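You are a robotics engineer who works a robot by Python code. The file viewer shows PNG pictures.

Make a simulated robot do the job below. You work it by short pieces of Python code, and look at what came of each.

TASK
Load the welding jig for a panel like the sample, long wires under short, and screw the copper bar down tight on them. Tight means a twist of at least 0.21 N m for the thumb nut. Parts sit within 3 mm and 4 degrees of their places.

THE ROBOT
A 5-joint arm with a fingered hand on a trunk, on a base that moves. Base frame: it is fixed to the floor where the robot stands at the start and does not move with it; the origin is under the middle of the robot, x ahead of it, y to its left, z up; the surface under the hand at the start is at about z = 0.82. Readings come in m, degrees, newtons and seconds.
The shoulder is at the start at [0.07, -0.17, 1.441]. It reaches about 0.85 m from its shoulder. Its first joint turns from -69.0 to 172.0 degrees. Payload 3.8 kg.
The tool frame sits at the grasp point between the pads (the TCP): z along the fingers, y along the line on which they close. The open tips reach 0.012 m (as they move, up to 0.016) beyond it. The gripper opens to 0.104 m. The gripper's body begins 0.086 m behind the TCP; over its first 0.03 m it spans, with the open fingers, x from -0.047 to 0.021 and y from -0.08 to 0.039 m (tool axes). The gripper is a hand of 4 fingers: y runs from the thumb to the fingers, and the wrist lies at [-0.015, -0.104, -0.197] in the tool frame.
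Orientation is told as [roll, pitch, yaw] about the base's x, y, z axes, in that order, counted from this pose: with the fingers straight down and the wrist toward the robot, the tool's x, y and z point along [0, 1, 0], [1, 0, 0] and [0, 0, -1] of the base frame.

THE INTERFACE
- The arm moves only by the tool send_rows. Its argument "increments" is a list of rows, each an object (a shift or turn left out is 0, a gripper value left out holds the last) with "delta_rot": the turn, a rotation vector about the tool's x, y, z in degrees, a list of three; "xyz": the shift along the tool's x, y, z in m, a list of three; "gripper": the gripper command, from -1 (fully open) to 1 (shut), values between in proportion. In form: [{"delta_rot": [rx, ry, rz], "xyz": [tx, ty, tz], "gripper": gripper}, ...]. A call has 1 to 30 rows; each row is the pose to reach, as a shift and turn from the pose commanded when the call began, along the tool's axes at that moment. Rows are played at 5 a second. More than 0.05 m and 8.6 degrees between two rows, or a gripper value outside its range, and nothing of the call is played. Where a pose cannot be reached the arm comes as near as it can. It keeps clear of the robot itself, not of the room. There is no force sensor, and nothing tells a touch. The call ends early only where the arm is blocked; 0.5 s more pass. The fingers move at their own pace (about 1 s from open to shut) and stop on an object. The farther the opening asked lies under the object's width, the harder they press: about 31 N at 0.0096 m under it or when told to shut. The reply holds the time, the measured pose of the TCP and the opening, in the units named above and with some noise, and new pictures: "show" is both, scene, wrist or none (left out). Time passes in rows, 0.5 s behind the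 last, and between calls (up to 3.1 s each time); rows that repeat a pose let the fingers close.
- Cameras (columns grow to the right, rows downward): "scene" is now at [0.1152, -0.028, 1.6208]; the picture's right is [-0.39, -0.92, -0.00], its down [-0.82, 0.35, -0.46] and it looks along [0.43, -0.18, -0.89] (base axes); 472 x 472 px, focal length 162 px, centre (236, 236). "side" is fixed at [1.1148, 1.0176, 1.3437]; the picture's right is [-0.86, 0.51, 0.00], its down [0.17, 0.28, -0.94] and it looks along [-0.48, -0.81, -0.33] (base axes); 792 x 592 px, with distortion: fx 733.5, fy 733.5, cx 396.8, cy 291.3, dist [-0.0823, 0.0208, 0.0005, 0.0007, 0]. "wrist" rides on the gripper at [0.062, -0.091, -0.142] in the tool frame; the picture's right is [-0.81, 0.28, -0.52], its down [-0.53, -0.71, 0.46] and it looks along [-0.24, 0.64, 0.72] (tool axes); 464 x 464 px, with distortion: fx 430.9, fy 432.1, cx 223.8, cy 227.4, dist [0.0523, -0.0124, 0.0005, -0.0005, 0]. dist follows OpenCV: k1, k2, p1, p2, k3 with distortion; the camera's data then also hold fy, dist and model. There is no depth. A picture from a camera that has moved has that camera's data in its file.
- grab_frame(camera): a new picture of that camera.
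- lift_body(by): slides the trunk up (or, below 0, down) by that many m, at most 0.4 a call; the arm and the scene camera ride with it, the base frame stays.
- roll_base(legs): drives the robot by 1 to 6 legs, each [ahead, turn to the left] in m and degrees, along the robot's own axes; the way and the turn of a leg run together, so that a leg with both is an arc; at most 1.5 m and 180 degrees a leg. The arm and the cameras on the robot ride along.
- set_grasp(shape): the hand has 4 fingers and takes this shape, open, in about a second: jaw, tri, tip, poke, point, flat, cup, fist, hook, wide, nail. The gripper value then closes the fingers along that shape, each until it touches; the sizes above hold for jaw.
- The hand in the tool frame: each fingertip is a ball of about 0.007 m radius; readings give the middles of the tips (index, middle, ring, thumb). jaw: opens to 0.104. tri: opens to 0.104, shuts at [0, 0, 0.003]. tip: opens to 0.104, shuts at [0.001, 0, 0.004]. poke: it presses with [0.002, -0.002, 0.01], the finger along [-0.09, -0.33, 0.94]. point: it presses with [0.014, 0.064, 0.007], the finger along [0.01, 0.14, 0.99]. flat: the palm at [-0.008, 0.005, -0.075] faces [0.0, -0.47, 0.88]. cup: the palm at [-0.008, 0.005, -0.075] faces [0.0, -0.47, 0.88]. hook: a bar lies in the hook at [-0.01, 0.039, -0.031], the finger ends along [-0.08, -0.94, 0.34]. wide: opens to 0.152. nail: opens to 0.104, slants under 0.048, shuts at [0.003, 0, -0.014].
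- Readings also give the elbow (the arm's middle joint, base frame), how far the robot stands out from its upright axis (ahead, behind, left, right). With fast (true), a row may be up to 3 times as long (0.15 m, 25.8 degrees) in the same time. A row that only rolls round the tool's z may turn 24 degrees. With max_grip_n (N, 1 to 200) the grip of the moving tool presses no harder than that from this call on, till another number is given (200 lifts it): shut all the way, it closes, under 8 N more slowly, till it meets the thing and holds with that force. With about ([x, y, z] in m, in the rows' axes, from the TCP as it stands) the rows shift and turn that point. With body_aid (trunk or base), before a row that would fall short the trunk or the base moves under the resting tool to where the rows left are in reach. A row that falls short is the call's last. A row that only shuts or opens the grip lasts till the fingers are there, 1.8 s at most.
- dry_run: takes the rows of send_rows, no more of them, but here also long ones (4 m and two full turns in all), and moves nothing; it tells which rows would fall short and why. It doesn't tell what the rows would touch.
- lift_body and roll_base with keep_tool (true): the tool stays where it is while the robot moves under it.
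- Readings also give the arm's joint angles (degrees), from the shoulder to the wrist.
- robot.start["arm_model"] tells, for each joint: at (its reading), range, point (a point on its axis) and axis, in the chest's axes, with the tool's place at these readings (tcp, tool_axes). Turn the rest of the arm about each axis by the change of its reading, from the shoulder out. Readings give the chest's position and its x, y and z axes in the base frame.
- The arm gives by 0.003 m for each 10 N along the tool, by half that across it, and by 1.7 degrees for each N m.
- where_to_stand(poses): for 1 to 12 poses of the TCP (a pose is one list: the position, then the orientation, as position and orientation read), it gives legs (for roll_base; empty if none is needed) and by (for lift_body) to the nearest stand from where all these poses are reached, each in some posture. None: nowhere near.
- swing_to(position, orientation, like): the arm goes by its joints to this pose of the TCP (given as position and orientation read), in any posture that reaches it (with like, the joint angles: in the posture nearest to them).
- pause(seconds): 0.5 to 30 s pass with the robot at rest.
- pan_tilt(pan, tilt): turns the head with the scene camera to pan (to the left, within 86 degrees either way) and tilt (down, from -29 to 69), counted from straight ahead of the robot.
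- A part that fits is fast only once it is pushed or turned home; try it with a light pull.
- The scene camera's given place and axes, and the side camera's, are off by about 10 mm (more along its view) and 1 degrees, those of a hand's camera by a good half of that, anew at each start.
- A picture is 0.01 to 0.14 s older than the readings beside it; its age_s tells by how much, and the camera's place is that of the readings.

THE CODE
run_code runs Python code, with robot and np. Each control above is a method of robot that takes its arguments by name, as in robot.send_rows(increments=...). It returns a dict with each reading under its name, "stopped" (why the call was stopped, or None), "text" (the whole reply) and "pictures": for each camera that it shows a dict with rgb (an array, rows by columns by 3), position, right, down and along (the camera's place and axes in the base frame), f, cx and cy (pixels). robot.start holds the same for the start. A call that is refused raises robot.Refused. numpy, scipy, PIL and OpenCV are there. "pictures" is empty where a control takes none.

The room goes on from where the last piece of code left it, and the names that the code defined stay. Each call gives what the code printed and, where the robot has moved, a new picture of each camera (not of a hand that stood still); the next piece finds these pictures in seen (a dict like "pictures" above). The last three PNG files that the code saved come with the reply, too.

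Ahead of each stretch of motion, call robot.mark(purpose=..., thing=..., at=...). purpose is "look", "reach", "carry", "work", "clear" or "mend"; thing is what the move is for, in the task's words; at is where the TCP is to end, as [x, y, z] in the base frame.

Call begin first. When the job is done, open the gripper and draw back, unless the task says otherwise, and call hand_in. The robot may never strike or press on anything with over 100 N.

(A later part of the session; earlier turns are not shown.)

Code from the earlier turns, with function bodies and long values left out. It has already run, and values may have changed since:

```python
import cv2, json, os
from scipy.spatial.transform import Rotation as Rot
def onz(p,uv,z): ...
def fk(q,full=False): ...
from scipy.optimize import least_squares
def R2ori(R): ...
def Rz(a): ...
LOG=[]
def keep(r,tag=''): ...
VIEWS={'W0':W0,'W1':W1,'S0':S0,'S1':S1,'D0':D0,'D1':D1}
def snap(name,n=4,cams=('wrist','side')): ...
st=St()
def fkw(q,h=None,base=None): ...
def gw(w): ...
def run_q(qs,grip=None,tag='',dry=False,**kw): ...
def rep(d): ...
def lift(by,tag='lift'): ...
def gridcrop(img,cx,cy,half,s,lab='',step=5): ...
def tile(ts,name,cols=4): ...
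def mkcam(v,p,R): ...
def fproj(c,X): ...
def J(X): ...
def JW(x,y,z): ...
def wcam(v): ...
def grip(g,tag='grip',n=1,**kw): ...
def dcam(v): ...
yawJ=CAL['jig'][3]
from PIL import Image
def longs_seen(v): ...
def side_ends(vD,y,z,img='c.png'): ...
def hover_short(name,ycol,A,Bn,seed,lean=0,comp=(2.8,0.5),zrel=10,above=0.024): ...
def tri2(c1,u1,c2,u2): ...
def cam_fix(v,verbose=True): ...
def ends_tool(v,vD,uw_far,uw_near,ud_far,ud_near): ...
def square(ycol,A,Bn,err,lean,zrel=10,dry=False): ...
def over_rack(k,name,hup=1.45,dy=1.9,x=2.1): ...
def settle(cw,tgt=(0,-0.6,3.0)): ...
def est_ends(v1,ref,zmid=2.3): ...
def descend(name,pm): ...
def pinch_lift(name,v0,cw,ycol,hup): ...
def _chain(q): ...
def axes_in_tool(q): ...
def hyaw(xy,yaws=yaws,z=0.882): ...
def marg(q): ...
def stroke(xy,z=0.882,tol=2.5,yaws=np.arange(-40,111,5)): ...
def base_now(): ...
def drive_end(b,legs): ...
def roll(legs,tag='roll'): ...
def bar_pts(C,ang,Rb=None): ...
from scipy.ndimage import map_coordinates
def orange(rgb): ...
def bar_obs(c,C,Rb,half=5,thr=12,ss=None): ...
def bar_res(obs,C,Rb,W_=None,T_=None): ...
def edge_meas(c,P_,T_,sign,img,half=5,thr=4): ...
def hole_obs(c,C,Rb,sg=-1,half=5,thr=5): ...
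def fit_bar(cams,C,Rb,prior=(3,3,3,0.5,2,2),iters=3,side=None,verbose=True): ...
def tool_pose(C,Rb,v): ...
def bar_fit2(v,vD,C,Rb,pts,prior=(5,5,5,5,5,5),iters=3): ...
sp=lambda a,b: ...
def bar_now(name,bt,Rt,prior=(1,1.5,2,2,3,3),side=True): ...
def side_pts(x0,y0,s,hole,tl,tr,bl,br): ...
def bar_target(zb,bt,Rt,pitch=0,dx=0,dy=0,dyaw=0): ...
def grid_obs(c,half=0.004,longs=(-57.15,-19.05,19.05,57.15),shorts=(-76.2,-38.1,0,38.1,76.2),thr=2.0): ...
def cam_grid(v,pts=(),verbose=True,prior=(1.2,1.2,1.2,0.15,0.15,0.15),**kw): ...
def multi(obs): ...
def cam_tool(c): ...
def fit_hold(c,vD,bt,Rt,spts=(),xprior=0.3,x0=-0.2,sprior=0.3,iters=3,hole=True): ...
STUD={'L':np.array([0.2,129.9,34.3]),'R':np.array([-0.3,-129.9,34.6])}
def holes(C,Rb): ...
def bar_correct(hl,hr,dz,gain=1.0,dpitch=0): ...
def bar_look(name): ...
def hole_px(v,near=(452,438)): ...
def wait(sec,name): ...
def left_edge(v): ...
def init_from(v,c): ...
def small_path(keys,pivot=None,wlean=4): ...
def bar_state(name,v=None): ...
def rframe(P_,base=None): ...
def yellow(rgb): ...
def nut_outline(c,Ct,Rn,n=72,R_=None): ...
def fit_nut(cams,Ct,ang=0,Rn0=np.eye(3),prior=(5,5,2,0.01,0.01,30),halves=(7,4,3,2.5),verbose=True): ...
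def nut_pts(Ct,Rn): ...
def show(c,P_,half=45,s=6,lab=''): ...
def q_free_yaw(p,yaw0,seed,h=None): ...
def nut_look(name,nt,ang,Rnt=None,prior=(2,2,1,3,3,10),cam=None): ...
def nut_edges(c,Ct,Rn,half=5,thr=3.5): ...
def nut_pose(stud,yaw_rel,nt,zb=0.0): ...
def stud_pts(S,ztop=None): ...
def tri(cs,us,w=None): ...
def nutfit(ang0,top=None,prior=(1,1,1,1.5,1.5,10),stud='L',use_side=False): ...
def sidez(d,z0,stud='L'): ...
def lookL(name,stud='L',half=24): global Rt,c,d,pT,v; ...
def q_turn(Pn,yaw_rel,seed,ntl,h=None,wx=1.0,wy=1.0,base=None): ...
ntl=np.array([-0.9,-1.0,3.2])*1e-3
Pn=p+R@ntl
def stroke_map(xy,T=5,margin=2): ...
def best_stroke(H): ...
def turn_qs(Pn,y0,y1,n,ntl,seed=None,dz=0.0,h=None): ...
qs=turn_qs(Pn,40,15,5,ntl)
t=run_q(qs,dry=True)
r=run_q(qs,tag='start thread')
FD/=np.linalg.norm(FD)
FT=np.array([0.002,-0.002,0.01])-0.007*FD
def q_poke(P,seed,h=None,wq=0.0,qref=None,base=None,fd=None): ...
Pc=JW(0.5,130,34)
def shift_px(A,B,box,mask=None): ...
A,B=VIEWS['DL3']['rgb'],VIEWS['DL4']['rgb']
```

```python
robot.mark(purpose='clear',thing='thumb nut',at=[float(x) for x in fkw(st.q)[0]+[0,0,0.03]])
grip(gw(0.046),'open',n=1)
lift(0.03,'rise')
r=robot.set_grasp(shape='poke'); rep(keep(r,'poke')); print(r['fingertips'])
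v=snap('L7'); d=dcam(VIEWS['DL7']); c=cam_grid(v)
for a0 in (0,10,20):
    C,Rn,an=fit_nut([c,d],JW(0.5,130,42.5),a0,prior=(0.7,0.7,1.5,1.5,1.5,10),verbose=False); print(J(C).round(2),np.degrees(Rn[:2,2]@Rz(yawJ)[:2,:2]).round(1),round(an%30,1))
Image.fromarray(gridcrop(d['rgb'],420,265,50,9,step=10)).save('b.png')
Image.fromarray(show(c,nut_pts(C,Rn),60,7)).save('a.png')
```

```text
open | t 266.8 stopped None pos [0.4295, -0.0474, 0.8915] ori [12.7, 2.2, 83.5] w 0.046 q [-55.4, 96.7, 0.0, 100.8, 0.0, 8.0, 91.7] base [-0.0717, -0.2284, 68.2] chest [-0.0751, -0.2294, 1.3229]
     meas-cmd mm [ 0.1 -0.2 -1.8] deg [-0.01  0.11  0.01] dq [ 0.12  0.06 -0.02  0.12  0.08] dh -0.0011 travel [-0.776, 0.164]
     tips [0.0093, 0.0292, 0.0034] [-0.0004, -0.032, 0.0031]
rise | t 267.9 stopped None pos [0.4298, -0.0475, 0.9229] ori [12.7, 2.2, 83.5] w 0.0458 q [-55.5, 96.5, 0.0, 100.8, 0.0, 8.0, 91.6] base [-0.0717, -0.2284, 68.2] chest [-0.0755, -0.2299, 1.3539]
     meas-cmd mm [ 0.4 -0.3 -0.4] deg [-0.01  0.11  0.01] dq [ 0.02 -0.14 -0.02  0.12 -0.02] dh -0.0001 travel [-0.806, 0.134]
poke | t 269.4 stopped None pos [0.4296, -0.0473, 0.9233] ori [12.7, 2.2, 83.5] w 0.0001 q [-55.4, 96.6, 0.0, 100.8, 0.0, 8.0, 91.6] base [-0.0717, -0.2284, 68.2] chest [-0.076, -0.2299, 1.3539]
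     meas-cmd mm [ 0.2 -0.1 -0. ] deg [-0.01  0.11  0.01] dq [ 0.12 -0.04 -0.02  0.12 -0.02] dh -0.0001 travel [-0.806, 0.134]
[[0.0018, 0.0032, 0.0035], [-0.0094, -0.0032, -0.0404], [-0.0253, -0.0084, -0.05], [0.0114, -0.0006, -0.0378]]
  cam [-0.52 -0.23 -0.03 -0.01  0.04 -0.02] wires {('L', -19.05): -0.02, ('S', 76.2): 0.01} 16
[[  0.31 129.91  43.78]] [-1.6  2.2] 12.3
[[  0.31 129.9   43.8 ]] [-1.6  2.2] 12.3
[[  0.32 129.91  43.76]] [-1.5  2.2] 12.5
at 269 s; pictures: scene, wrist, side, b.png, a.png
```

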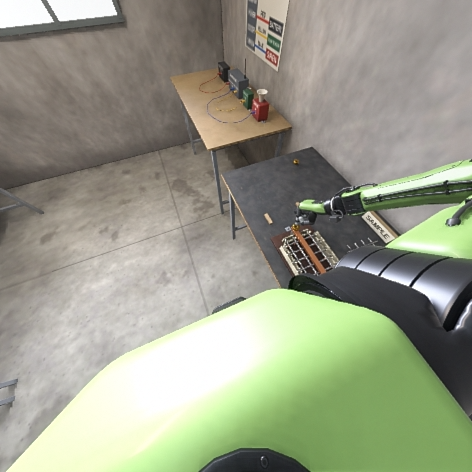

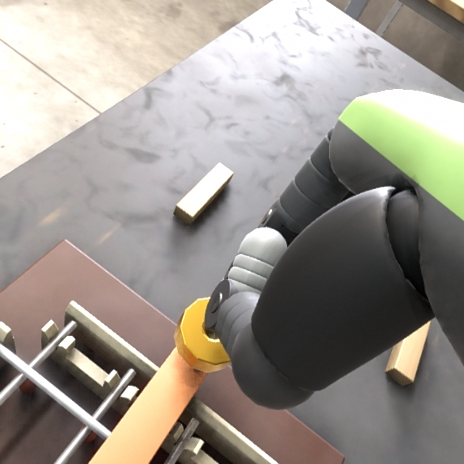

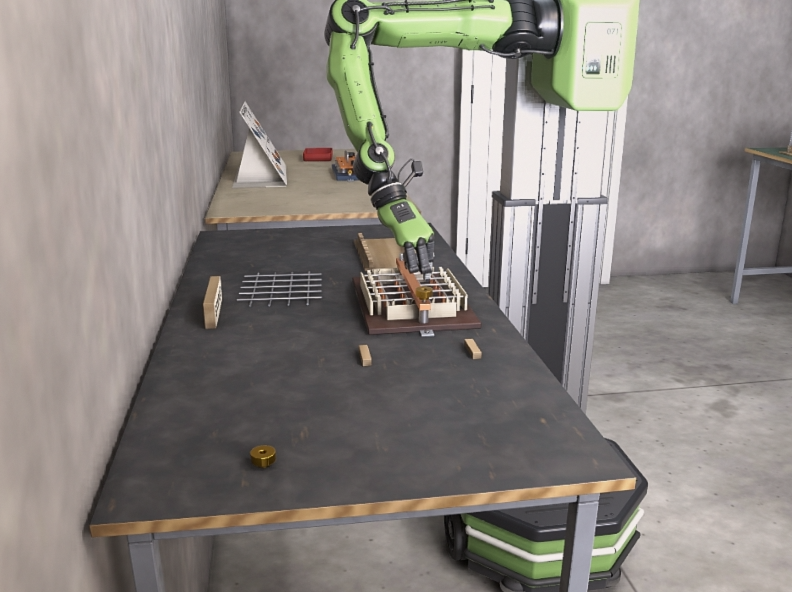

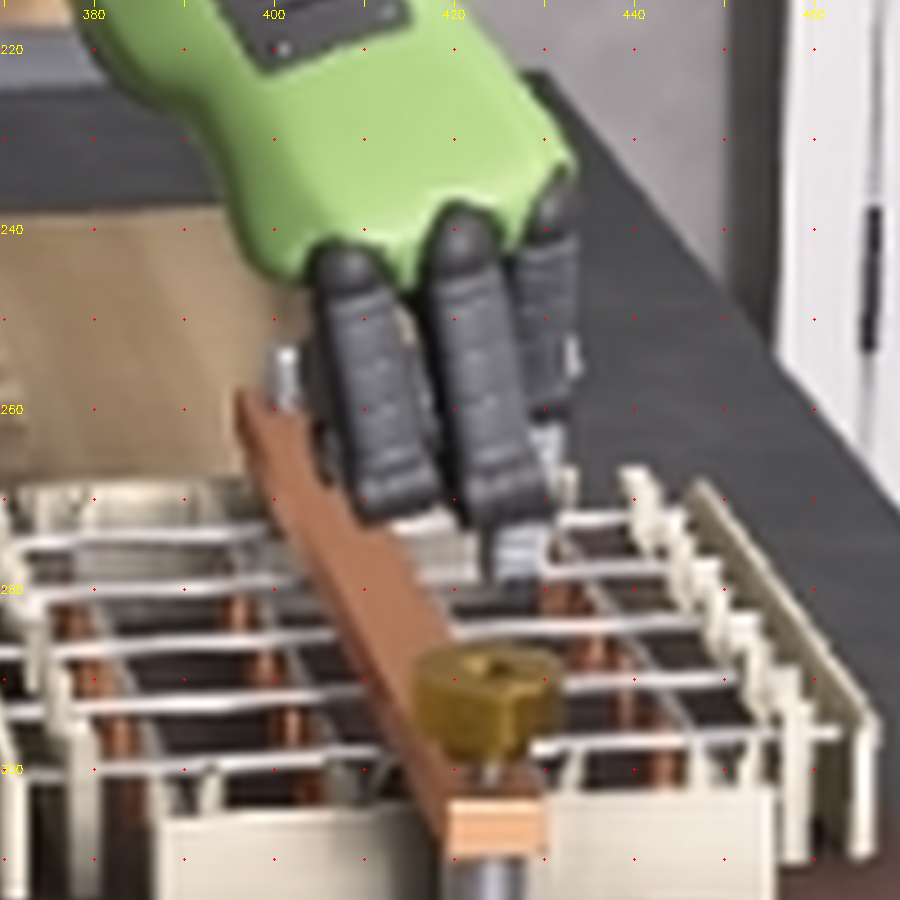

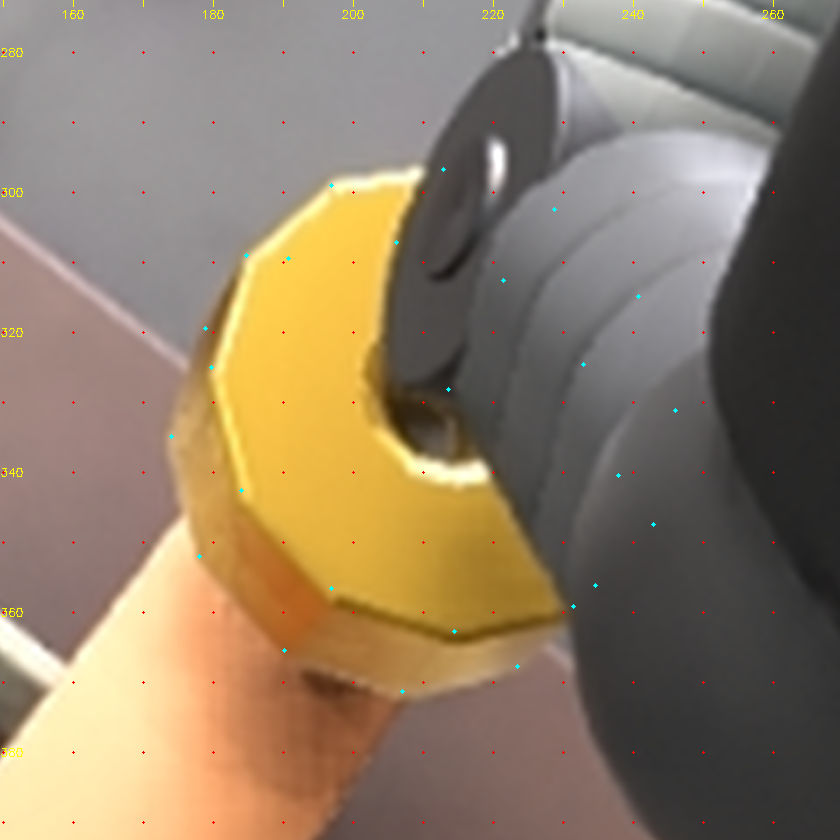

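```python
FT=np.array([0.0018,0.0032,0.0035])
def q_poke(P,seed,h=None,wq=0.0,qref=None,base=None,fd=None):
    fd=FD if fd is None else fd
    def f(q):
        pp,RR=fkw(q,h,base); return np.r_[(pp+RR@FT-P)*3000,(RR@fd)[:2]*57.3,(q-(seed if qref is None else qref))*wq]
    s=least_squares(f,seed,method='lm'); return s.x
def tipJ(q,h=None): p,R=fkw(q,h); return J(p+R@FT)[0]
def orb(cen,th,rad,z): return JW(cen[0]+rad*np.cos(np.radians(th)),cen[1]+rad*np.sin(np.radians(th)),z)
def check(qs):
    P_=[fk(st.q)]+[fk(q) for q in qs]
    print('  max step mm',round(max(np.linalg.norm(a[0]-b[0]) for a,b in zip(P_[:-1],P_[1:]))*1e3,1),'deg',round(max(np.degrees(Rot.from_matrix(a[1].T@b[1]).magnitude()) for a,b in zip(P_[:-1],P_[1:])),1),'rows',len(qs))
    t=run_q(qs,dry=True); print('  ',t); assert 'every row is in reach' in t
cenL=np.array([0.6,130.2]); RO=20.7
qc=q_poke(JW(*cenL,35),st.q,wq=0.003); print(qc,tipJ(st.q))
qA=q_poke(orb(cenL,135,28,52),qc,wq=0.1,qref=qc)
qs=[st.q+(qA-st.q)*t for t in (0.12,0.38,0.7,1.0)]
qs+=[q_poke(orb(cenL,th,rad,z),qc,wq=0.1,qref=qc) for th,rad,z in [(125,27,41),(110,24,36)]+[(90-540*k/23,RO,35.5-1.5*k/23) for k in range(24)]]
print(np.array([tipJ(q) for q in qs[:8]]).round(1)); check(qs)
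robot.mark(purpose='work',thing='thumb nut',at=[float(x) for x in fkw(qs[-1])[0]])
r=run_q(qs,tag='spin'); print([l for l in r['text'].split('\n') if 'reach' in l],r['fingertips'][0])
v=snap('L8'); d=dcam(VIEWS['DL8'])
print('nut shift px',shift_px(VIEWS['DL7']['rgb'],d['rgb'],(415,289,432,297)))
tile([gridcrop(VIEWS['D'+n]['rgb'],424,290,20,11,n) for n in('L7','L8')],'b.png',2)
```

```text
[-43.4214  66.2542  95.6354  13.67    59.0908] [ -2.1923 134.0365  68.6262]
[[ -0.9 134.5  67.4]
 [ -1.3 136.5  63.7]
 [ -7.6 141.7  57.8]
 [-19.2 150.   52. ]
 [-14.9 152.3  41. ]
 [ -7.6 152.7  36. ]
 [  0.6 150.9  35.5]
 [  8.8 149.2  35.4]]
  max step mm 15.4 deg 7.3 rows 30
   every row is in reach
spin | t 275.9 stopped None pos [0.4242, -0.0712, 0.8861] ori [5.5, -19.2, 90.5] w 0.0001 q [-46.2, 68.5, 0.0, 93.3, 0.0, 21.1, 56.8] base [-0.0717, -0.2284, 68.2] chest [-0.076, -0.2297, 1.3538]
     meas-cmd mm [ 1.2  0.6 -1.5] deg [ 0.05  0.01 -0.03] dq [ 0.14  0.02  0.02 -0.09  0.08] dh -0.0002 travel [-0.806, 0.134]
[] [0.0024, 0.0, 0.0036]
nut shift px [0.02 0.01]
at 276 s; pictures: scene, wrist, side, b.png
```

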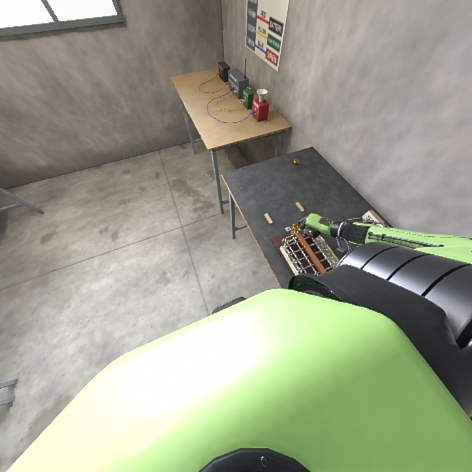

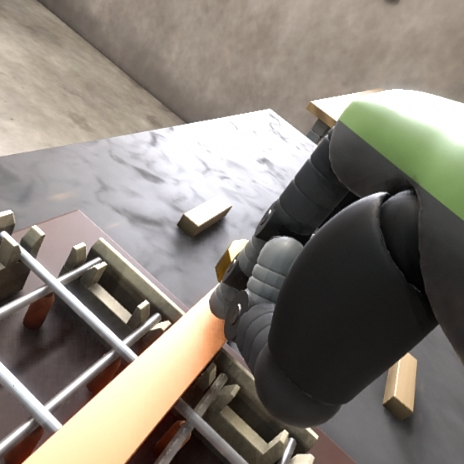

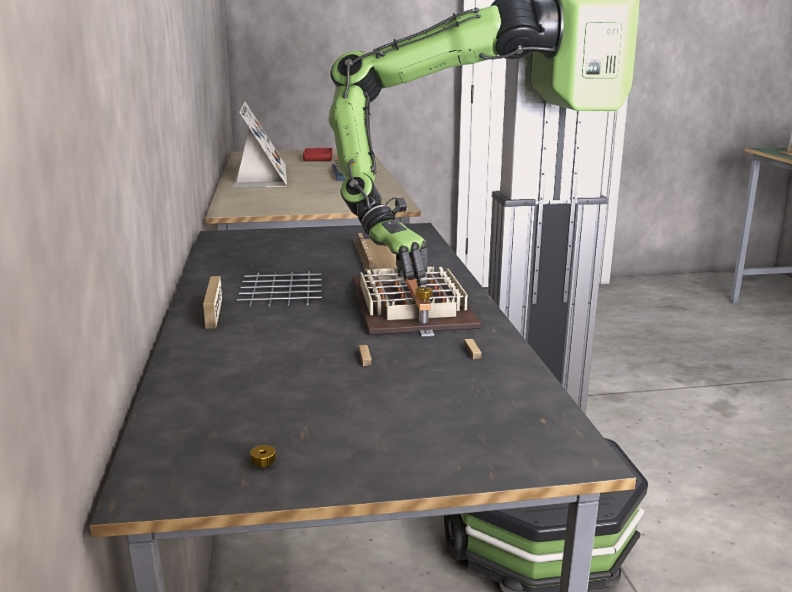

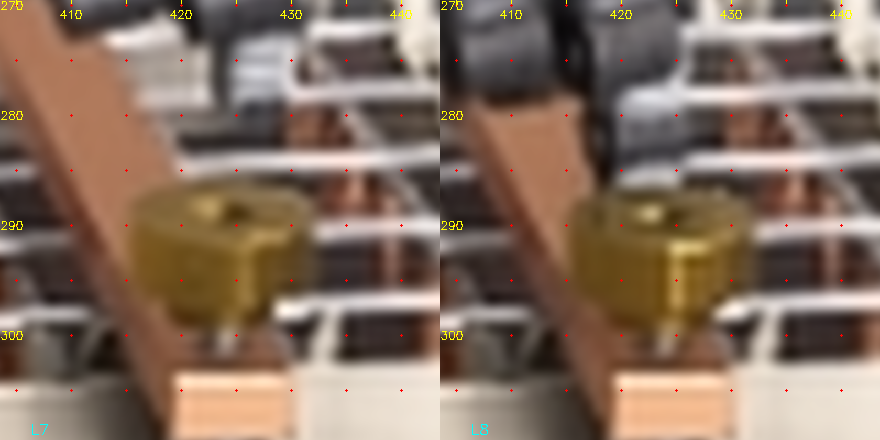

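```python
def ymask(n):
    f=VIEWS['D'+n]['rgb'].astype(float); return (f[...,1]-f[...,2])/(f.mean(-1)+25)*100
for n in ('L7','L8'):
    Y=ymask(n); print(n,'rows',np.arange(283,303)); print(Y[283:303,421:427].mean(1).round(0)); print(Y[283:303,417:420].mean(1).round(0)); print(Y[283:303,429:432].mean(1).round(0))
A,B=VIEWS['DL7']['rgb'],VIEWS['DL8']['rgb']
print('bar end',shift_px(A,B,(417,302,432,312)),'jig',shift_px(A,B,(440,305,470,325)),'table block',shift_px(A,B,(355,342,375,368)))
tile([gridcrop(VIEWS['D'+n]['rgb'],424,296,14,16,n) for n in('L7','L8')],'b.png',2)
v=VIEWS['WL8']; c=cam_grid(v); Image.fromarray(show(c,nut_pts(JW(0.3,129.9,43.5),Rz(12)),60,8)).save('a.png')
```

```text
L7 rows [283 284 285 286 287 288 289 290 291 292 293 294 295 296 297 298 299 300 301 302]
[ 1.  1.  4. 17. 30. 34. 42. 39. 38. 45. 52. 51. 52. 50. 48. 48. 34. 17. 13. 15.]
[13. 15. 17. 20. 27. 33. 36. 38. 47. 53. 54. 53. 51. 46. 34. 27. 21. 19. 19. 19.]
[ 6.  1.  1. 12. 17. 23. 29. 32. 34. 41. 39. 36. 34. 24.  7.  3.  4.  5.  7. 10.]
L8 rows [283 284 285 286 287 288 289 290 291 292 293 294 295 296 297 298 299 300 301 302]
[-4. -3. -1.  5. 20. 32. 36. 43. 42. 40. 55. 56. 54. 54. 51. 53. 42. 27. 18. 18.]
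[ 8. 10. 12. 15. 21. 28. 36. 38. 43. 49. 53. 53. 52. 48. 37. 29. 24. 22. 20. 20.]
[ 6.  1.  1.  7. 16. 22. 28. 32. 34. 43. 44. 41. 39. 31. 14.  5.  6.  7.  8. 11.]
bar end [0.   0.02] jig [-0.  0.] table block [0. 0.]
  cam [-1.31  0.49 -1.33  0.01  0.05  0.08] wires {('L', -57.15): -0.01, ('L', -19.05): 0.27, ('L', 19.05): -0.39, ('S', 76.2): -0.03} 37
at 276 s; pictures: b.png, a.png
```

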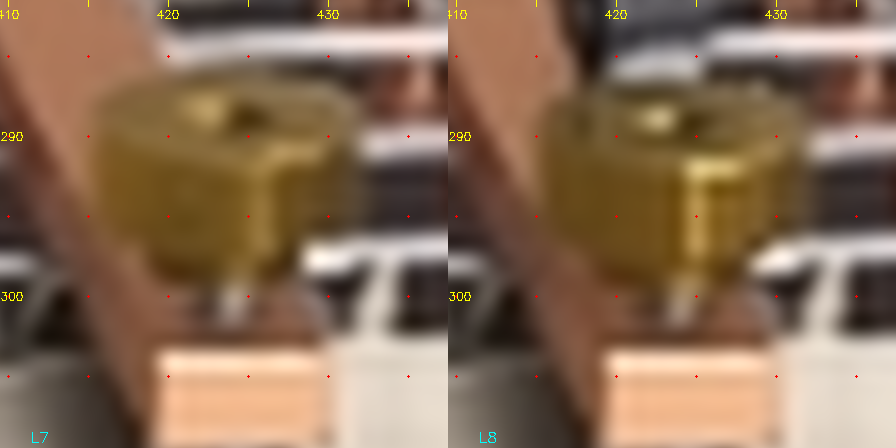

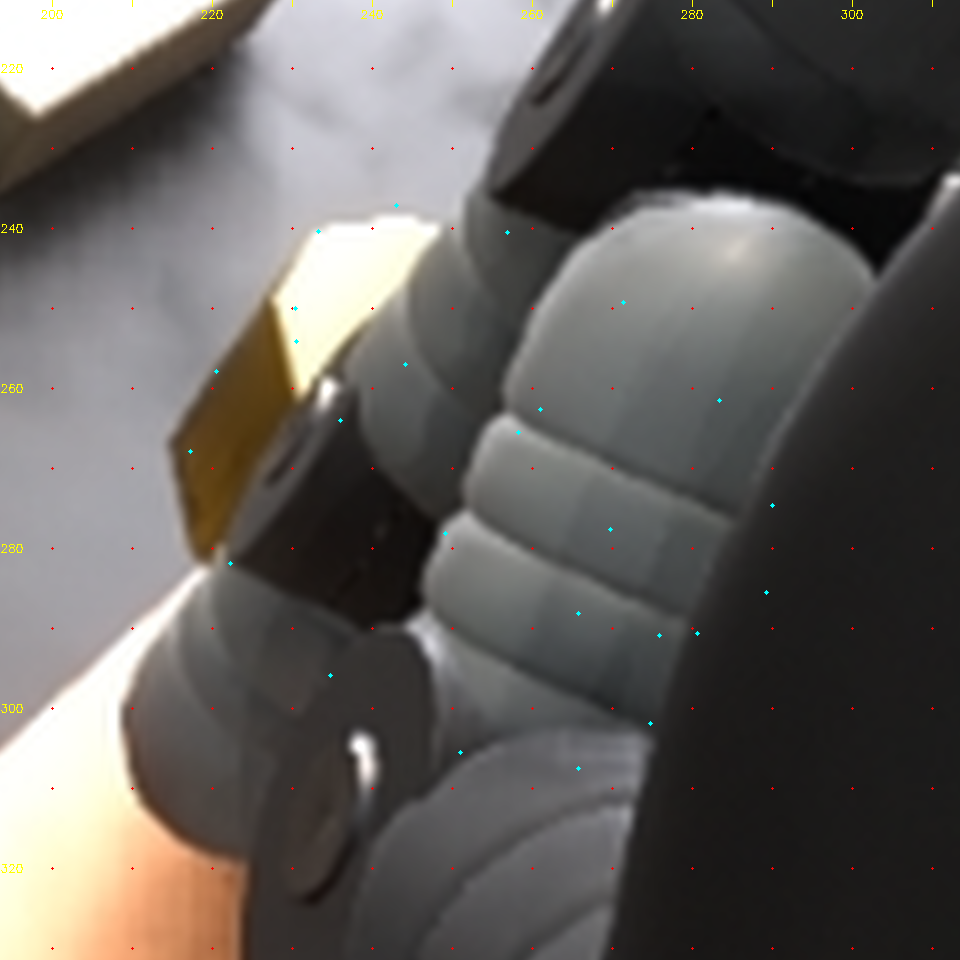

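```python
def nutrow(n,cols=(421,427),rows=(283,303)):
    Y=ymask(n)[rows[0]:rows[1],cols[0]:cols[1]].mean(1); rr=np.arange(*rows); i=np.argmax(Y>20); top=np.interp(20,[Y[i-1],Y[i]],[rr[i-1],rr[i]])
    j=len(Y)-1-np.argmax(Y[::-1]>35); bot=np.interp(35,[Y[min(j+1,len(Y)-1)],Y[j]],[rr[j]+1,rr[j]]); return round(top,2),round(bot,2)
def spin(cen,th0,deg,rad,z0,z1,n=30,name='s',lead=()):
    global d,v
    pts=list(lead)+[(th0-deg*k/(n-len(lead)),rad,z0+(z1-z0)*k/(n-len(lead))) for k in range(1,n-len(lead)+1)]
    qs=[q_poke(orb(cen,*x),qc,wq=0.1,qref=qc) for x in pts]; check(qs)
    r=run_q(qs,tag='spin'); print([l for l in r['text'].split('\n') if 'reach' in l],'finger bent by',((np.array(r['fingertips'][0])-FT)*1e3).round(1))
    v=snap(name); d=dcam(VIEWS['D'+name]); return r
spin(cenL,-90,630,18.5,35.5,34,name='L9')
print([nutrow(n) for n in('L7','L8','L9')])
tile([gridcrop(VIEWS['D'+n]['rgb'],424,294,16,14,n) for n in('L8','L9')],'b.png',2)
```

```text
max step mm 7.6 deg 2.5 rows 30
   every row is in reach
spin | t 282.4 stopped None pos [0.4493, -0.0598, 0.8873] ori [5.3, -19.2, 83.4] w 0.0001 q [-42.8, 66.7, 0.0, 92.0, 0.0, 16.5, 59.9] base [-0.0717, -0.2284, 68.2] chest [-0.0747, -0.2305, 1.3553]
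     meas-cmd mm [ 2.  -0.2 -0.3] deg [-0.01 -0.14 -0.58] dq [ 0.21 -0.24 -0.17 -0.19 -0.15] dh 0.0013 travel [-0.806, 0.134]
[] finger bent by [ 2.  -6.6 -1.1]
[(np.float64(286.21), np.float64(298.94)), (np.float64(287.01), np.float64(299.45)), (np.float64(287.12), np.float64(300.31))]
at 282 s; pictures: scene, wrist, side, b.png
```

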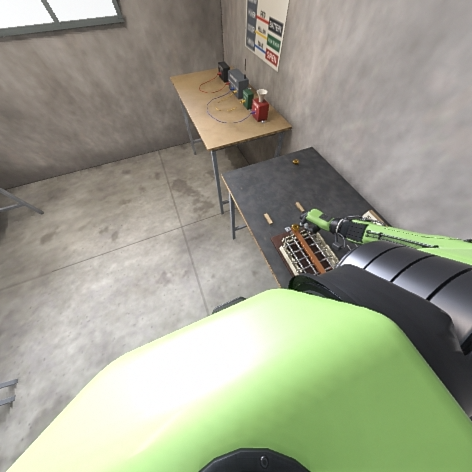

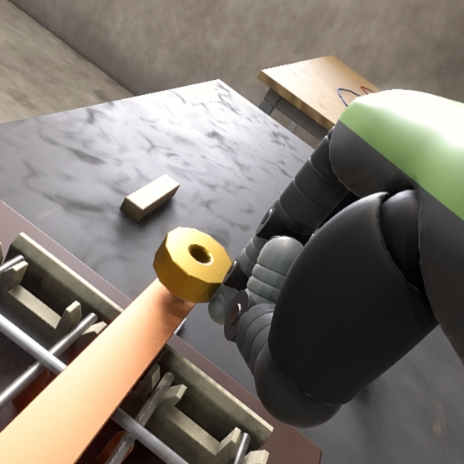

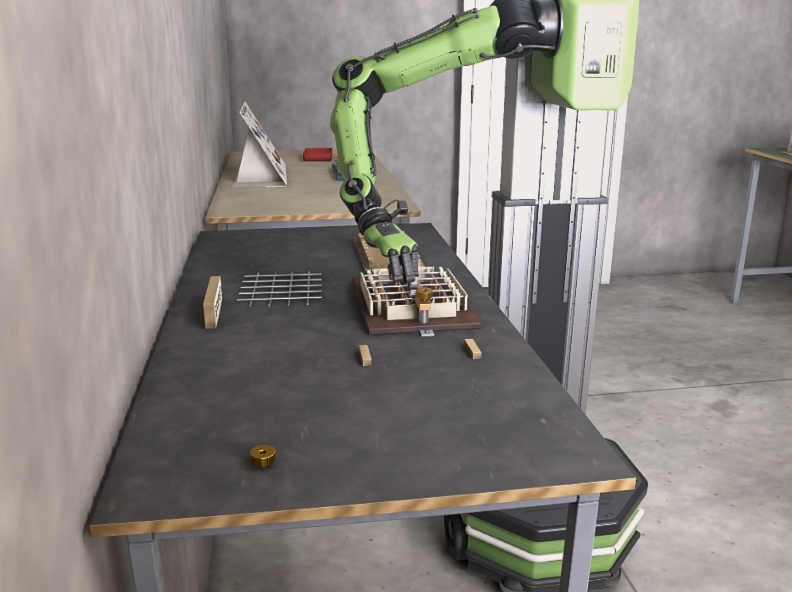

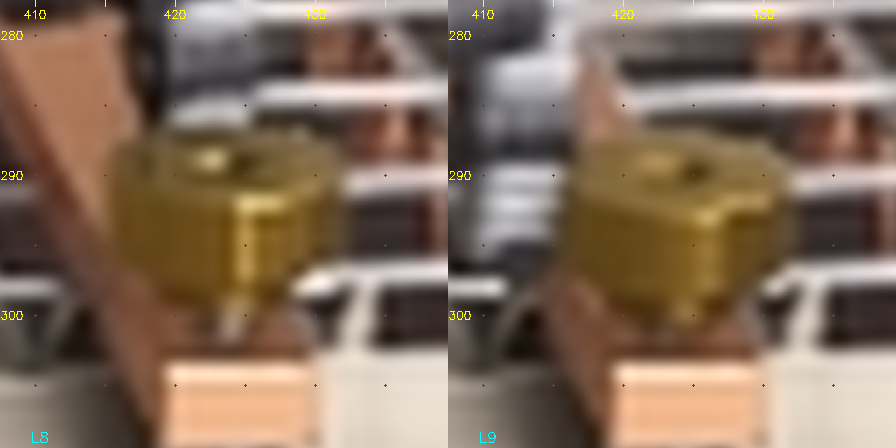

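```python
FT=np.array([0.0024,0.0001,0.0035])
v=VIEWS['WL9']; c=cam_grid(v); d=dcam(VIEWS['DL9'])
for a0 in (0,10,20):
    C,Rn,an=fit_nut([c],JW(0.3,129.9,41),a0,prior=(0.4,0.4,2,1.5,1.5,10),verbose=False); print(J(C).round(2),np.degrees(Rn[:2,2]@Rz(yawJ)[:2,:2]).round(1),round(an%30,1))
Image.fromarray(show(c,np.r_[nut_pts(C,Rn),stud_pts(STUD['L'])],55,9)).save('a.png')
p,R=cam_tool(c); print('tip',J(p+R@np.array(r['fingertips'][0])),'cmd tip',tipJ(st.q),LOG[-1]['fingertips'])
```

```text
cam [-0.72 -0.57 -0.22 -0.02  0.02  0.02] wires {('L', -19.05): -0.03, ('S', 76.2): 0.03} 10
[[  0.04 130.01  41.34]] [-2.2  0.2] 22.8
[[  0.1  129.72  41.64]] [-1.5  0.4] 14.0
[[  0.12 129.54  41.77]] [-1.7  0.4] 13.3
tip [[ 20.1442 126.6133  32.2058]] cmd tip [ 19.3049 127.2026  33.0328] [[0.0038, -0.0034, 0.0024], [-0.0084, -0.004, -0.0473], [-0.0249, -0.0072, -0.055], [0.0059, -0.0029, -0.0408]]
at 282 s; pictures: a.png
```

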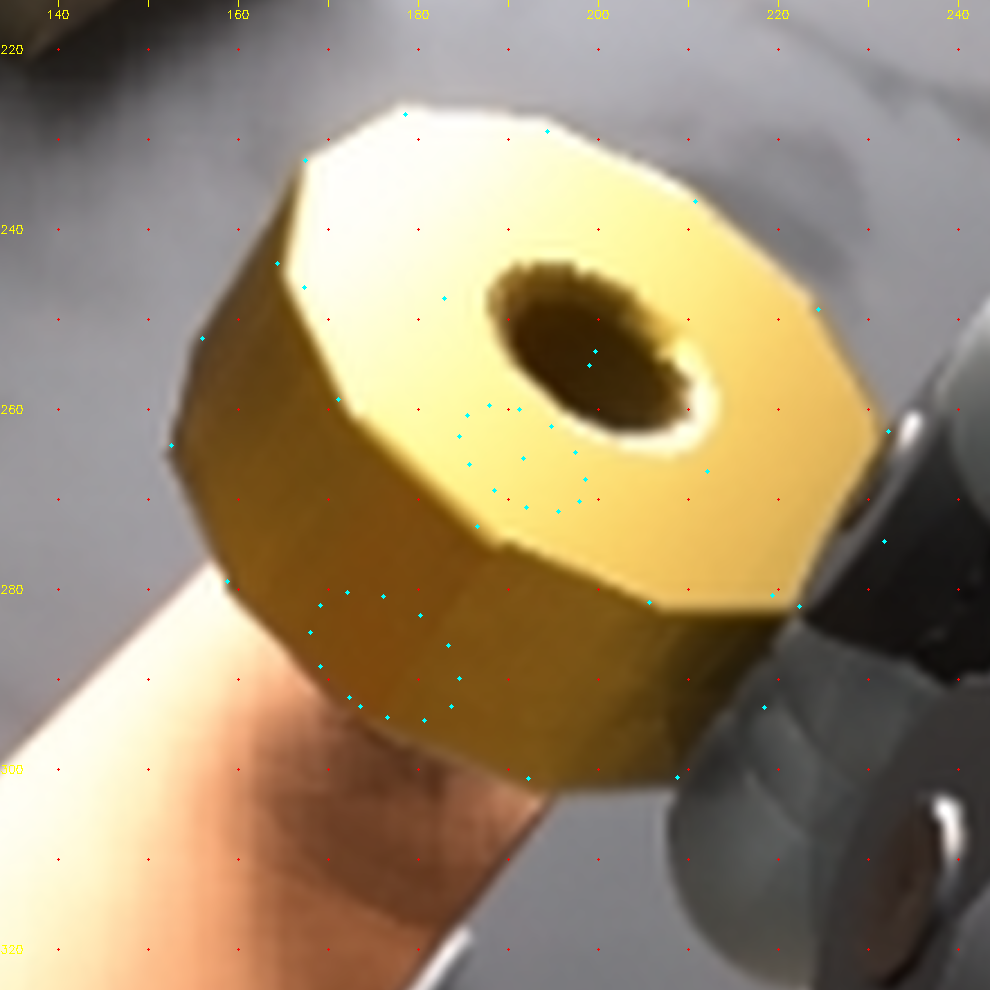

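```python
def nutz(name,stud='L',z0=40,show_=True):
    global c
    v=VIEWS['W'+name]; c=cam_grid(v,prior=(1,1,0.7,0.12,0.12,0.12)); S_=STUD[stud]; out=[]
    for a0 in (0,10,20):
        C,Rn,an=fit_nut([c],JW(S_[0]+0.1,S_[1],z0),a0,prior=(0.3,0.3,2,1.5,1.5,10),verbose=False)
        ob=nut_edges(c,C,Rn,half=2.5); e=np.mean([min(abs((fproj(c,[C+Rn@Pl])[0]-u)@nn),2) for _,Pl,u,nn in ob]); out.append((e,C,Rn,an))
    e,C,Rn,an=min(out,key=lambda o:o[0]); print('  nut top',J(C).round(2),'tilt',np.degrees(Rn[:2,2]@Rz(yawJ)[:2,:2]).round(1),'angle',round(an%30,1),'err',round(e,2))
    if show_: Image.fromarray(show(c,nut_pts(C,Rn),55,8)).save('a.png')
    return J(C)[0],an%30
cenL=np.array([0.7,130.2])
r=spin(cenL,-9,720,17.8,34,33,name='L10'); nutz('L10',z0=39)
print([nutrow(n) for n in('L7','L8','L9','L10')])
tile([gridcrop(VIEWS['D'+n]['rgb'],424,294,16,14,n) for n in('L9','L10')],'b.png',2)
```

```text
max step mm 7.6 deg 2.7 rows 30
   every row is in reach
spin | t 289.0 stopped None pos [0.4484, -0.06, 0.8863] ori [5.5, -19.3, 83.4] w 0.0001 q [-42.7, 66.8, 0.0, 92.3, 0.0, 16.1, 60.2] base [-0.0717, -0.2284, 68.2] chest [-0.0747, -0.2304, 1.3533]
     meas-cmd mm [ 2.  -1.  -1.3] deg [ 0.1   0.04 -0.44] dq [ 0.3  -0.06 -0.09 -0.32  0.19] dh -0.0007 travel [-0.806, 0.134]
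[] finger bent by [ 0.6 -2.  -1.7]
  cam [-0.29 -0.33 -0.08 -0.01  0.01  0.01] wires {('L', -19.05): -0.02, ('S', 76.2): 0.02} 9
  nut top [[  0.02 129.75  39.42]] tilt [-1.7  0.8] angle 4.2 err 0.55
[(np.float64(286.21), np.float64(298.94)), (np.float64(287.01), np.float64(299.45)), (np.float64(287.12), np.float64(300.31)), (np.float64(288.18), np.float64(301.84))]
at 289 s; pictures: scene, wrist, side, a.png, b.png
```

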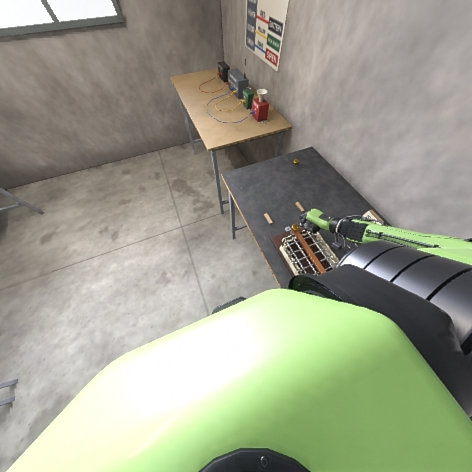

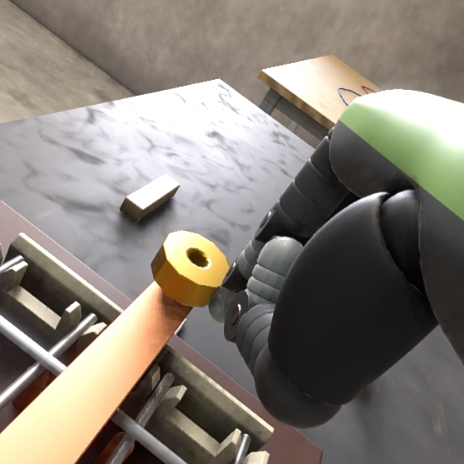

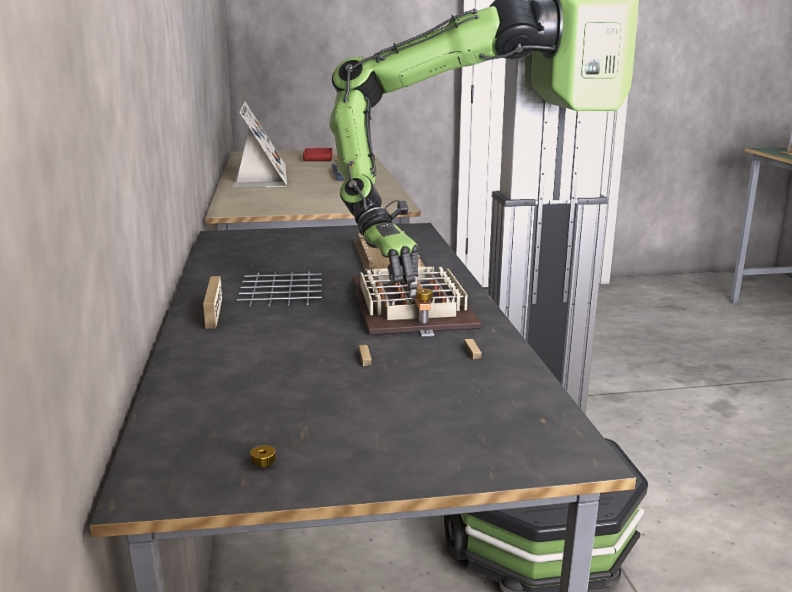

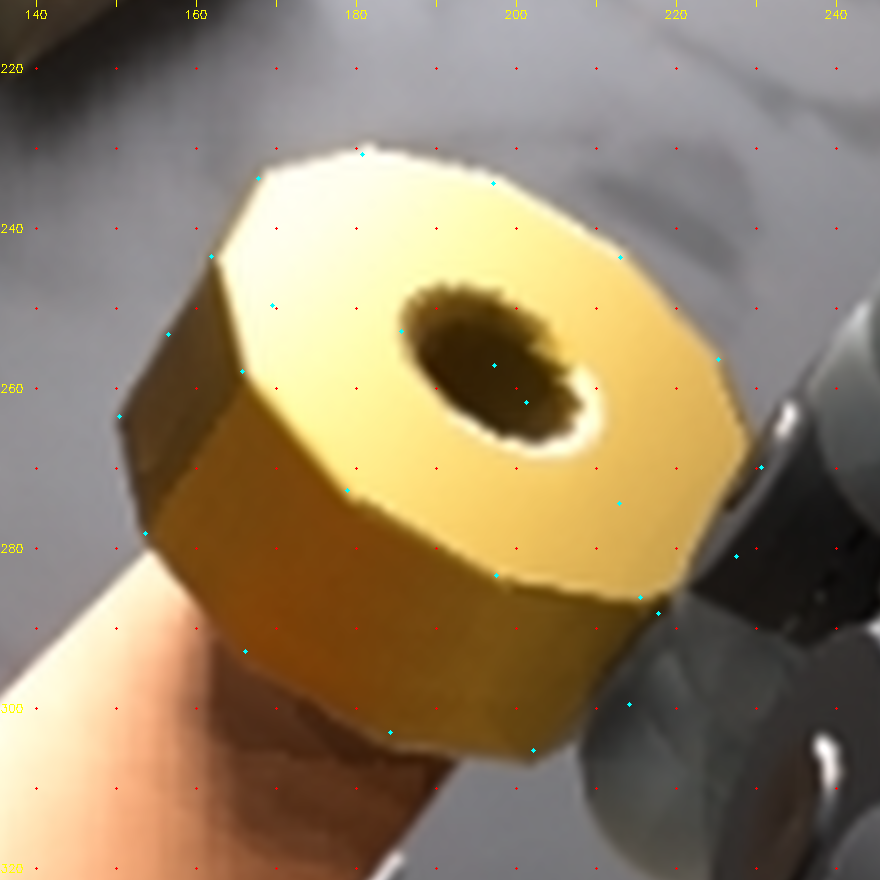

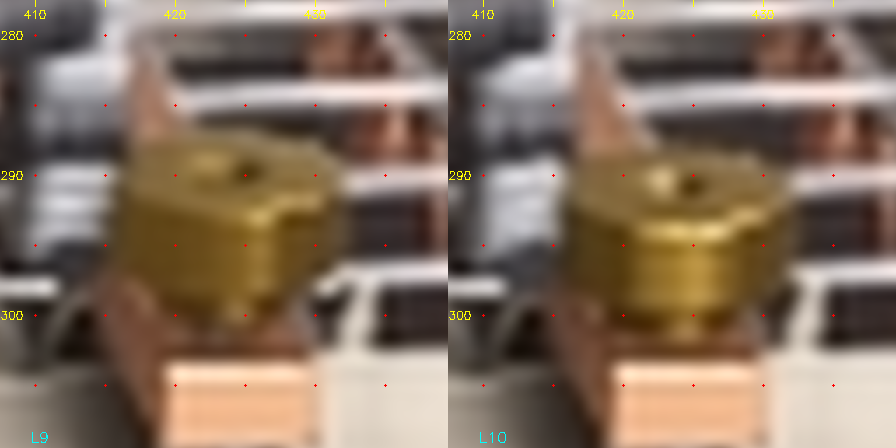

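```python
d=dcam(VIEWS['DL10'])
for z in (20,22,24,26.5): print(z,fproj(d,[JW(0.2,129.9+r_,z) for r_ in (4,7,8,9)])[:,1].round(2))
print('top back edge',[fproj(d,[JW(0.2,129.9-15.5,z)])[0,1].round(2) for z in(43.5,41.4,39.4,37)])
print('bar end top',fproj(d,[JW(1,y,20) for y in (140,142,145)])[:,1].round(2))
r=spin(cenL,-9,360,17.8,33.5,33.5,n=15,name='L11'); nutz('L11',z0=38.4)
print([nutrow(n) for n in('L7','L8','L9','L10','L11')])
print('bar far end',shift_px(VIEWS['DL7']['rgb'],d['rgb'],(394,254,402,262)),'near end',shift_px(VIEWS['DL7']['rgb'],d['rgb'],(417,304,432,312)))
tile([gridcrop(VIEWS['D'+n]['rgb'],424,294,16,14,n) for n in('L10','L11')],'b.png',2)
```

```text
20 [301.57 302.13 302.31 302.5 ]
22 [300.54 301.1  301.28 301.47]
24 [299.51 300.06 300.25 300.44]
26.5 [298.22 298.77 298.96 299.14]
top back edge [np.float64(285.97), np.float64(287.05), np.float64(288.08), np.float64(289.31)]
bar end top [302.73 303.1  303.67]
  max step mm 7.4 deg 2.7 rows 15
   every row is in reach
spin | t 292.6 stopped None pos [0.4509, -0.0602, 0.8876] ori [5.4, -19.2, 83.9] w 0.0001 q [-42.8, 67.1, 0.0, 92.1, 0.0, 16.6, 60.2] base [-0.0717, -0.2284, 68.2] chest [-0.0745, -0.2299, 1.3535]
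     meas-cmd mm [ 4.5 -1.2 -0.5] deg [-0.   -0.04 -0.17] dq [ 0.26  0.08 -0.27  0.    0.16] dh -0.0005 travel [-0.806, 0.134]
[] finger bent by [-0.1  0.9 -0.3]
  cam [ 0.   -0.59 -0.17 -0.03 -0.    0.  ] wires {('S', 76.2): 0.04} 6
  nut top [[  1.3  130.17  38.24]] tilt [-2.2  0.7] angle 6.1 err 0.63
[(np.float64(286.21), np.float64(298.94)), (np.float64(287.01), np.float64(299.45)), (np.float64(287.12), np.float64(300.31)), (np.float64(288.18), np.float64(301.84)), (np.float64(288.32), np.float64(303.0))]
bar far end [-2.27  3.5 ] near end [0.01 0.01]
at 293 s; pictures: scene, wrist, side, a.png, b.png
```

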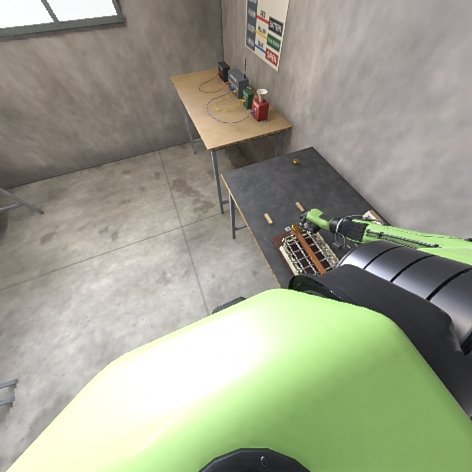

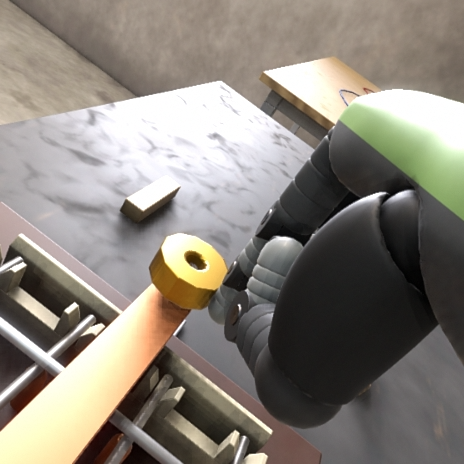

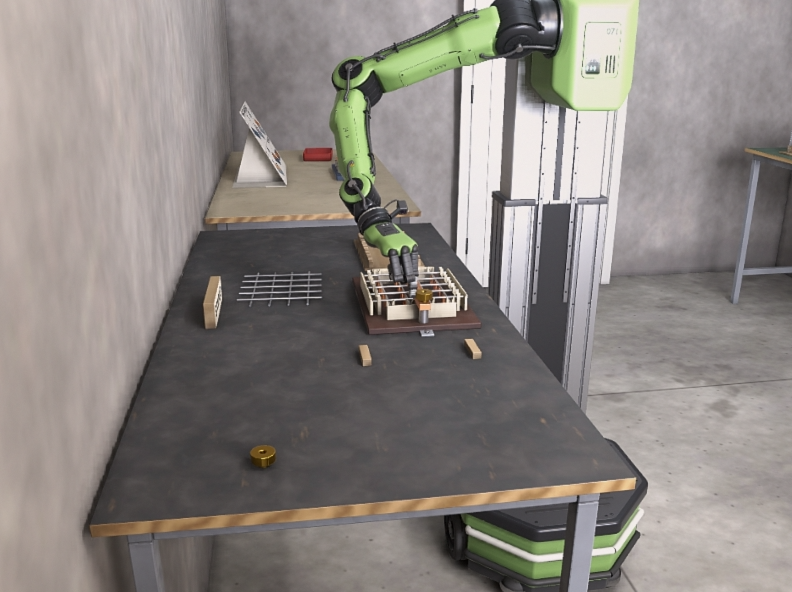

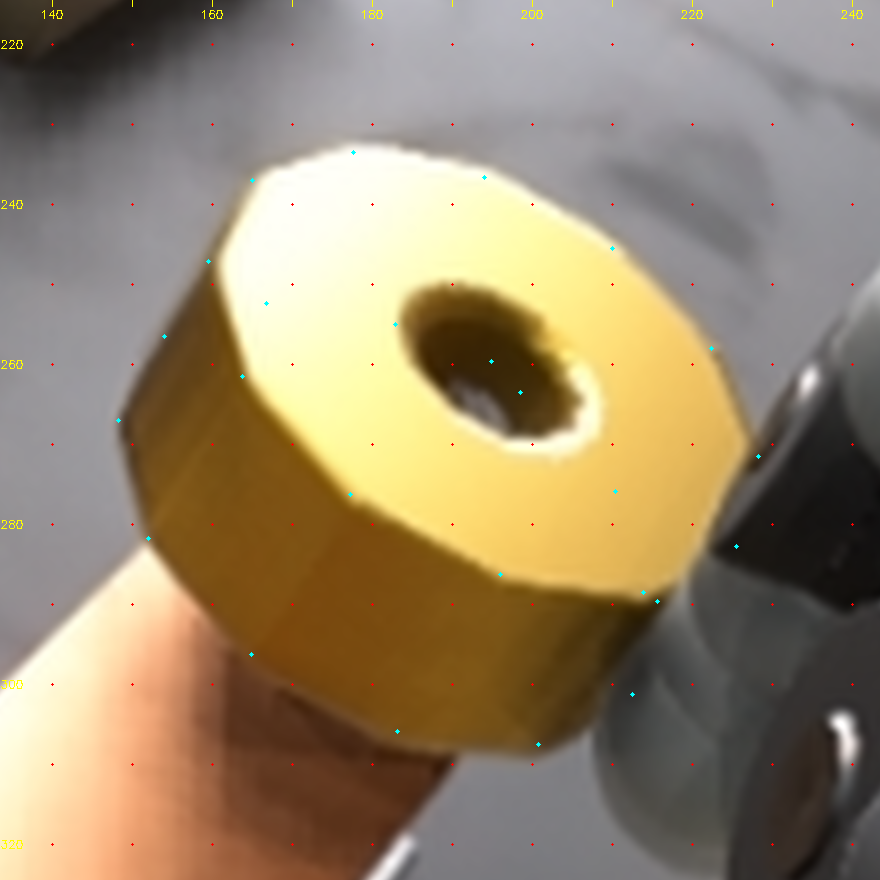

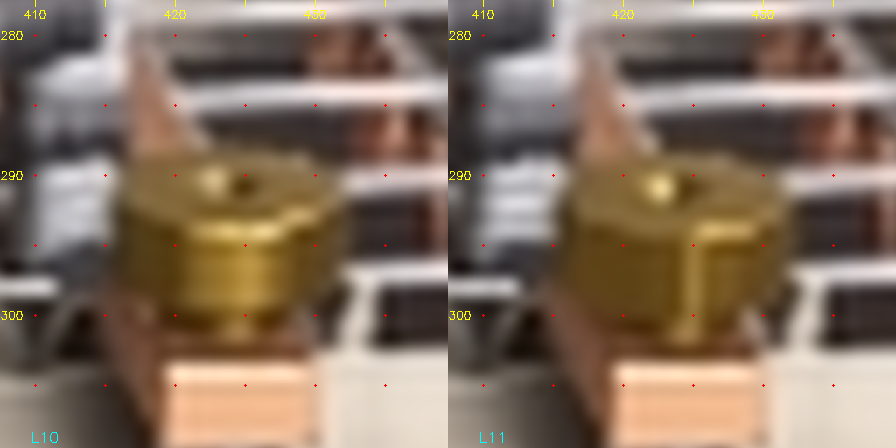

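```python
def gray(v): return cv2.cvtColor(v['rgb'].astype(np.uint8),cv2.COLOR_RGB2GRAY)
def relcam(cA,vA,vB,zfun=None,verbose=True):
    """camera of vB from features of the still scene, given the camera of vA"""
    gA,gB=gray(vA),gray(vB); m=np.full(gA.shape,255,np.uint8); m[:,205:]=0; m[215:315,140:]=0; m[:140]=0
    pts=cv2.goodFeaturesToTrack(gA,150,0.02,6,mask=m); c0=wcam(vB)
    # depth guess: table, jig plate or comb level
    P_=[]
    for u in pts[:,0]:
        Pj=J(onz(cA,[u],JW(0,0,2)[2]))[0]; P_.append(JW(*Pj) if abs(Pj[1])<150 and abs(Pj[0])<110 else onz(cA,[u],0.825)[0])
    P_=np.array(P_); g=fproj(c0,P_).astype(np.float32)[:,None]
    p2,ok,er=cv2.calcOpticalFlowPyrLK(gA,gB,pts,g.copy(),winSize=(13,13),maxLevel=1,flags=cv2.OPTFLOW_USE_INITIAL_FLOW); ok=ok[:,0]>0
    Rc=np.c_[c0['right'],c0['down'],c0['along']]; mk=lambda x: mkcam(vB,c0['position']+Rz(yawJ)@x[:3]*1e-3,Rot.from_rotvec(np.radians(x[3:])).as_matrix()@Rc)
    s=least_squares(lambda x:np.r_[(fproj(mk(x),P_[ok])-p2[ok,0]).ravel()/0.2,x/np.array([2,2,2,.2,.2,.2])],np.zeros(6),loss='cauchy')
    if verbose: print('  rel cam',s.x.round(2),'n',ok.sum(),'med px',round(float(np.median(np.abs(s.fun[:-6]))*.2),2))
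    return mk(s.x)
c10=cam_grid(VIEWS['WL10'],prior=(1,1,0.7,0.12,0.12,0.12))
def nutc(c,z0,stud='L'):
    S_=STUD[stud]; out=[]
    for a0 in (0,10,20):
        C,Rn,an=fit_nut([c],JW(S_[0]+0.1,S_[1],z0),a0,prior=(0.3,0.3,2,1.5,1.5,10),verbose=False)
        ob=nut_edges(c,C,Rn,half=2.5); e=np.mean([min(abs((fproj(c,[C+Rn@Pl])[0]-u)@nn),2) for _,Pl,u,nn in ob]); out.append((e,C,Rn,an))
    e,C,Rn,an=min(out,key=lambda o:o[0]); print('  nut top',J(C).round(2),'tilt',np.degrees(Rn[:2,2]@Rz(yawJ)[:2,:2]).round(1),'angle',round(an%30,1),'err',round(e,2)); return C,Rn,an
nutc(c10,39)
for n,z in (('L9',41),('L11',39)):
    cc=relcam(c10,VIEWS['WL10'],VIEWS['W'+n]); nutc(cc,z); print('  tool',J(cam_tool(cc)[0]).round(1),'cmd',J(fkw(*VIEWS['W'+n]['st']['cmd'])[0]).round(1))
print(J(cam_tool(c10)[0]).round(1))
tile([gridcrop(VIEWS['D'+n]['rgb'],402,258,12,18,n) for n in('88','L1','L7','L11')],'b.png',2)
```

```text
cam [-0.29 -0.33 -0.08 -0.01  0.01  0.01] wires {('L', -19.05): -0.02, ('S', 76.2): 0.02} 9
  nut top [[  0.02 129.75  39.42]] tilt [-1.7  0.8] angle 4.2 err 0.55
  rel cam [-0.69 -0.48 -0.86  0.1   0.06  0.  ] n 74 med px 0.15
  nut top [[  0.13 129.68  41.45]] tilt [-1.7  0.5] angle 13.4 err 0.51
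  tool [[ 23.  126.5  35. ]] cmd [[ 22.2 126.8  36.1]]
  rel cam [-1.23 -0.71 -0.15  0.03  0.11 -0.05] n 74 med px 0.17
  nut top [[  0.05 129.89  38.46]] tilt [-2.   0.8] angle 6.1 err 0.61
  tool [[ 23.  127.3  35.4]] cmd [[ 21.2 127.   36.5]]
[[ 22.8 127.   34.7]]
at 293 s; pictures: b.png
```

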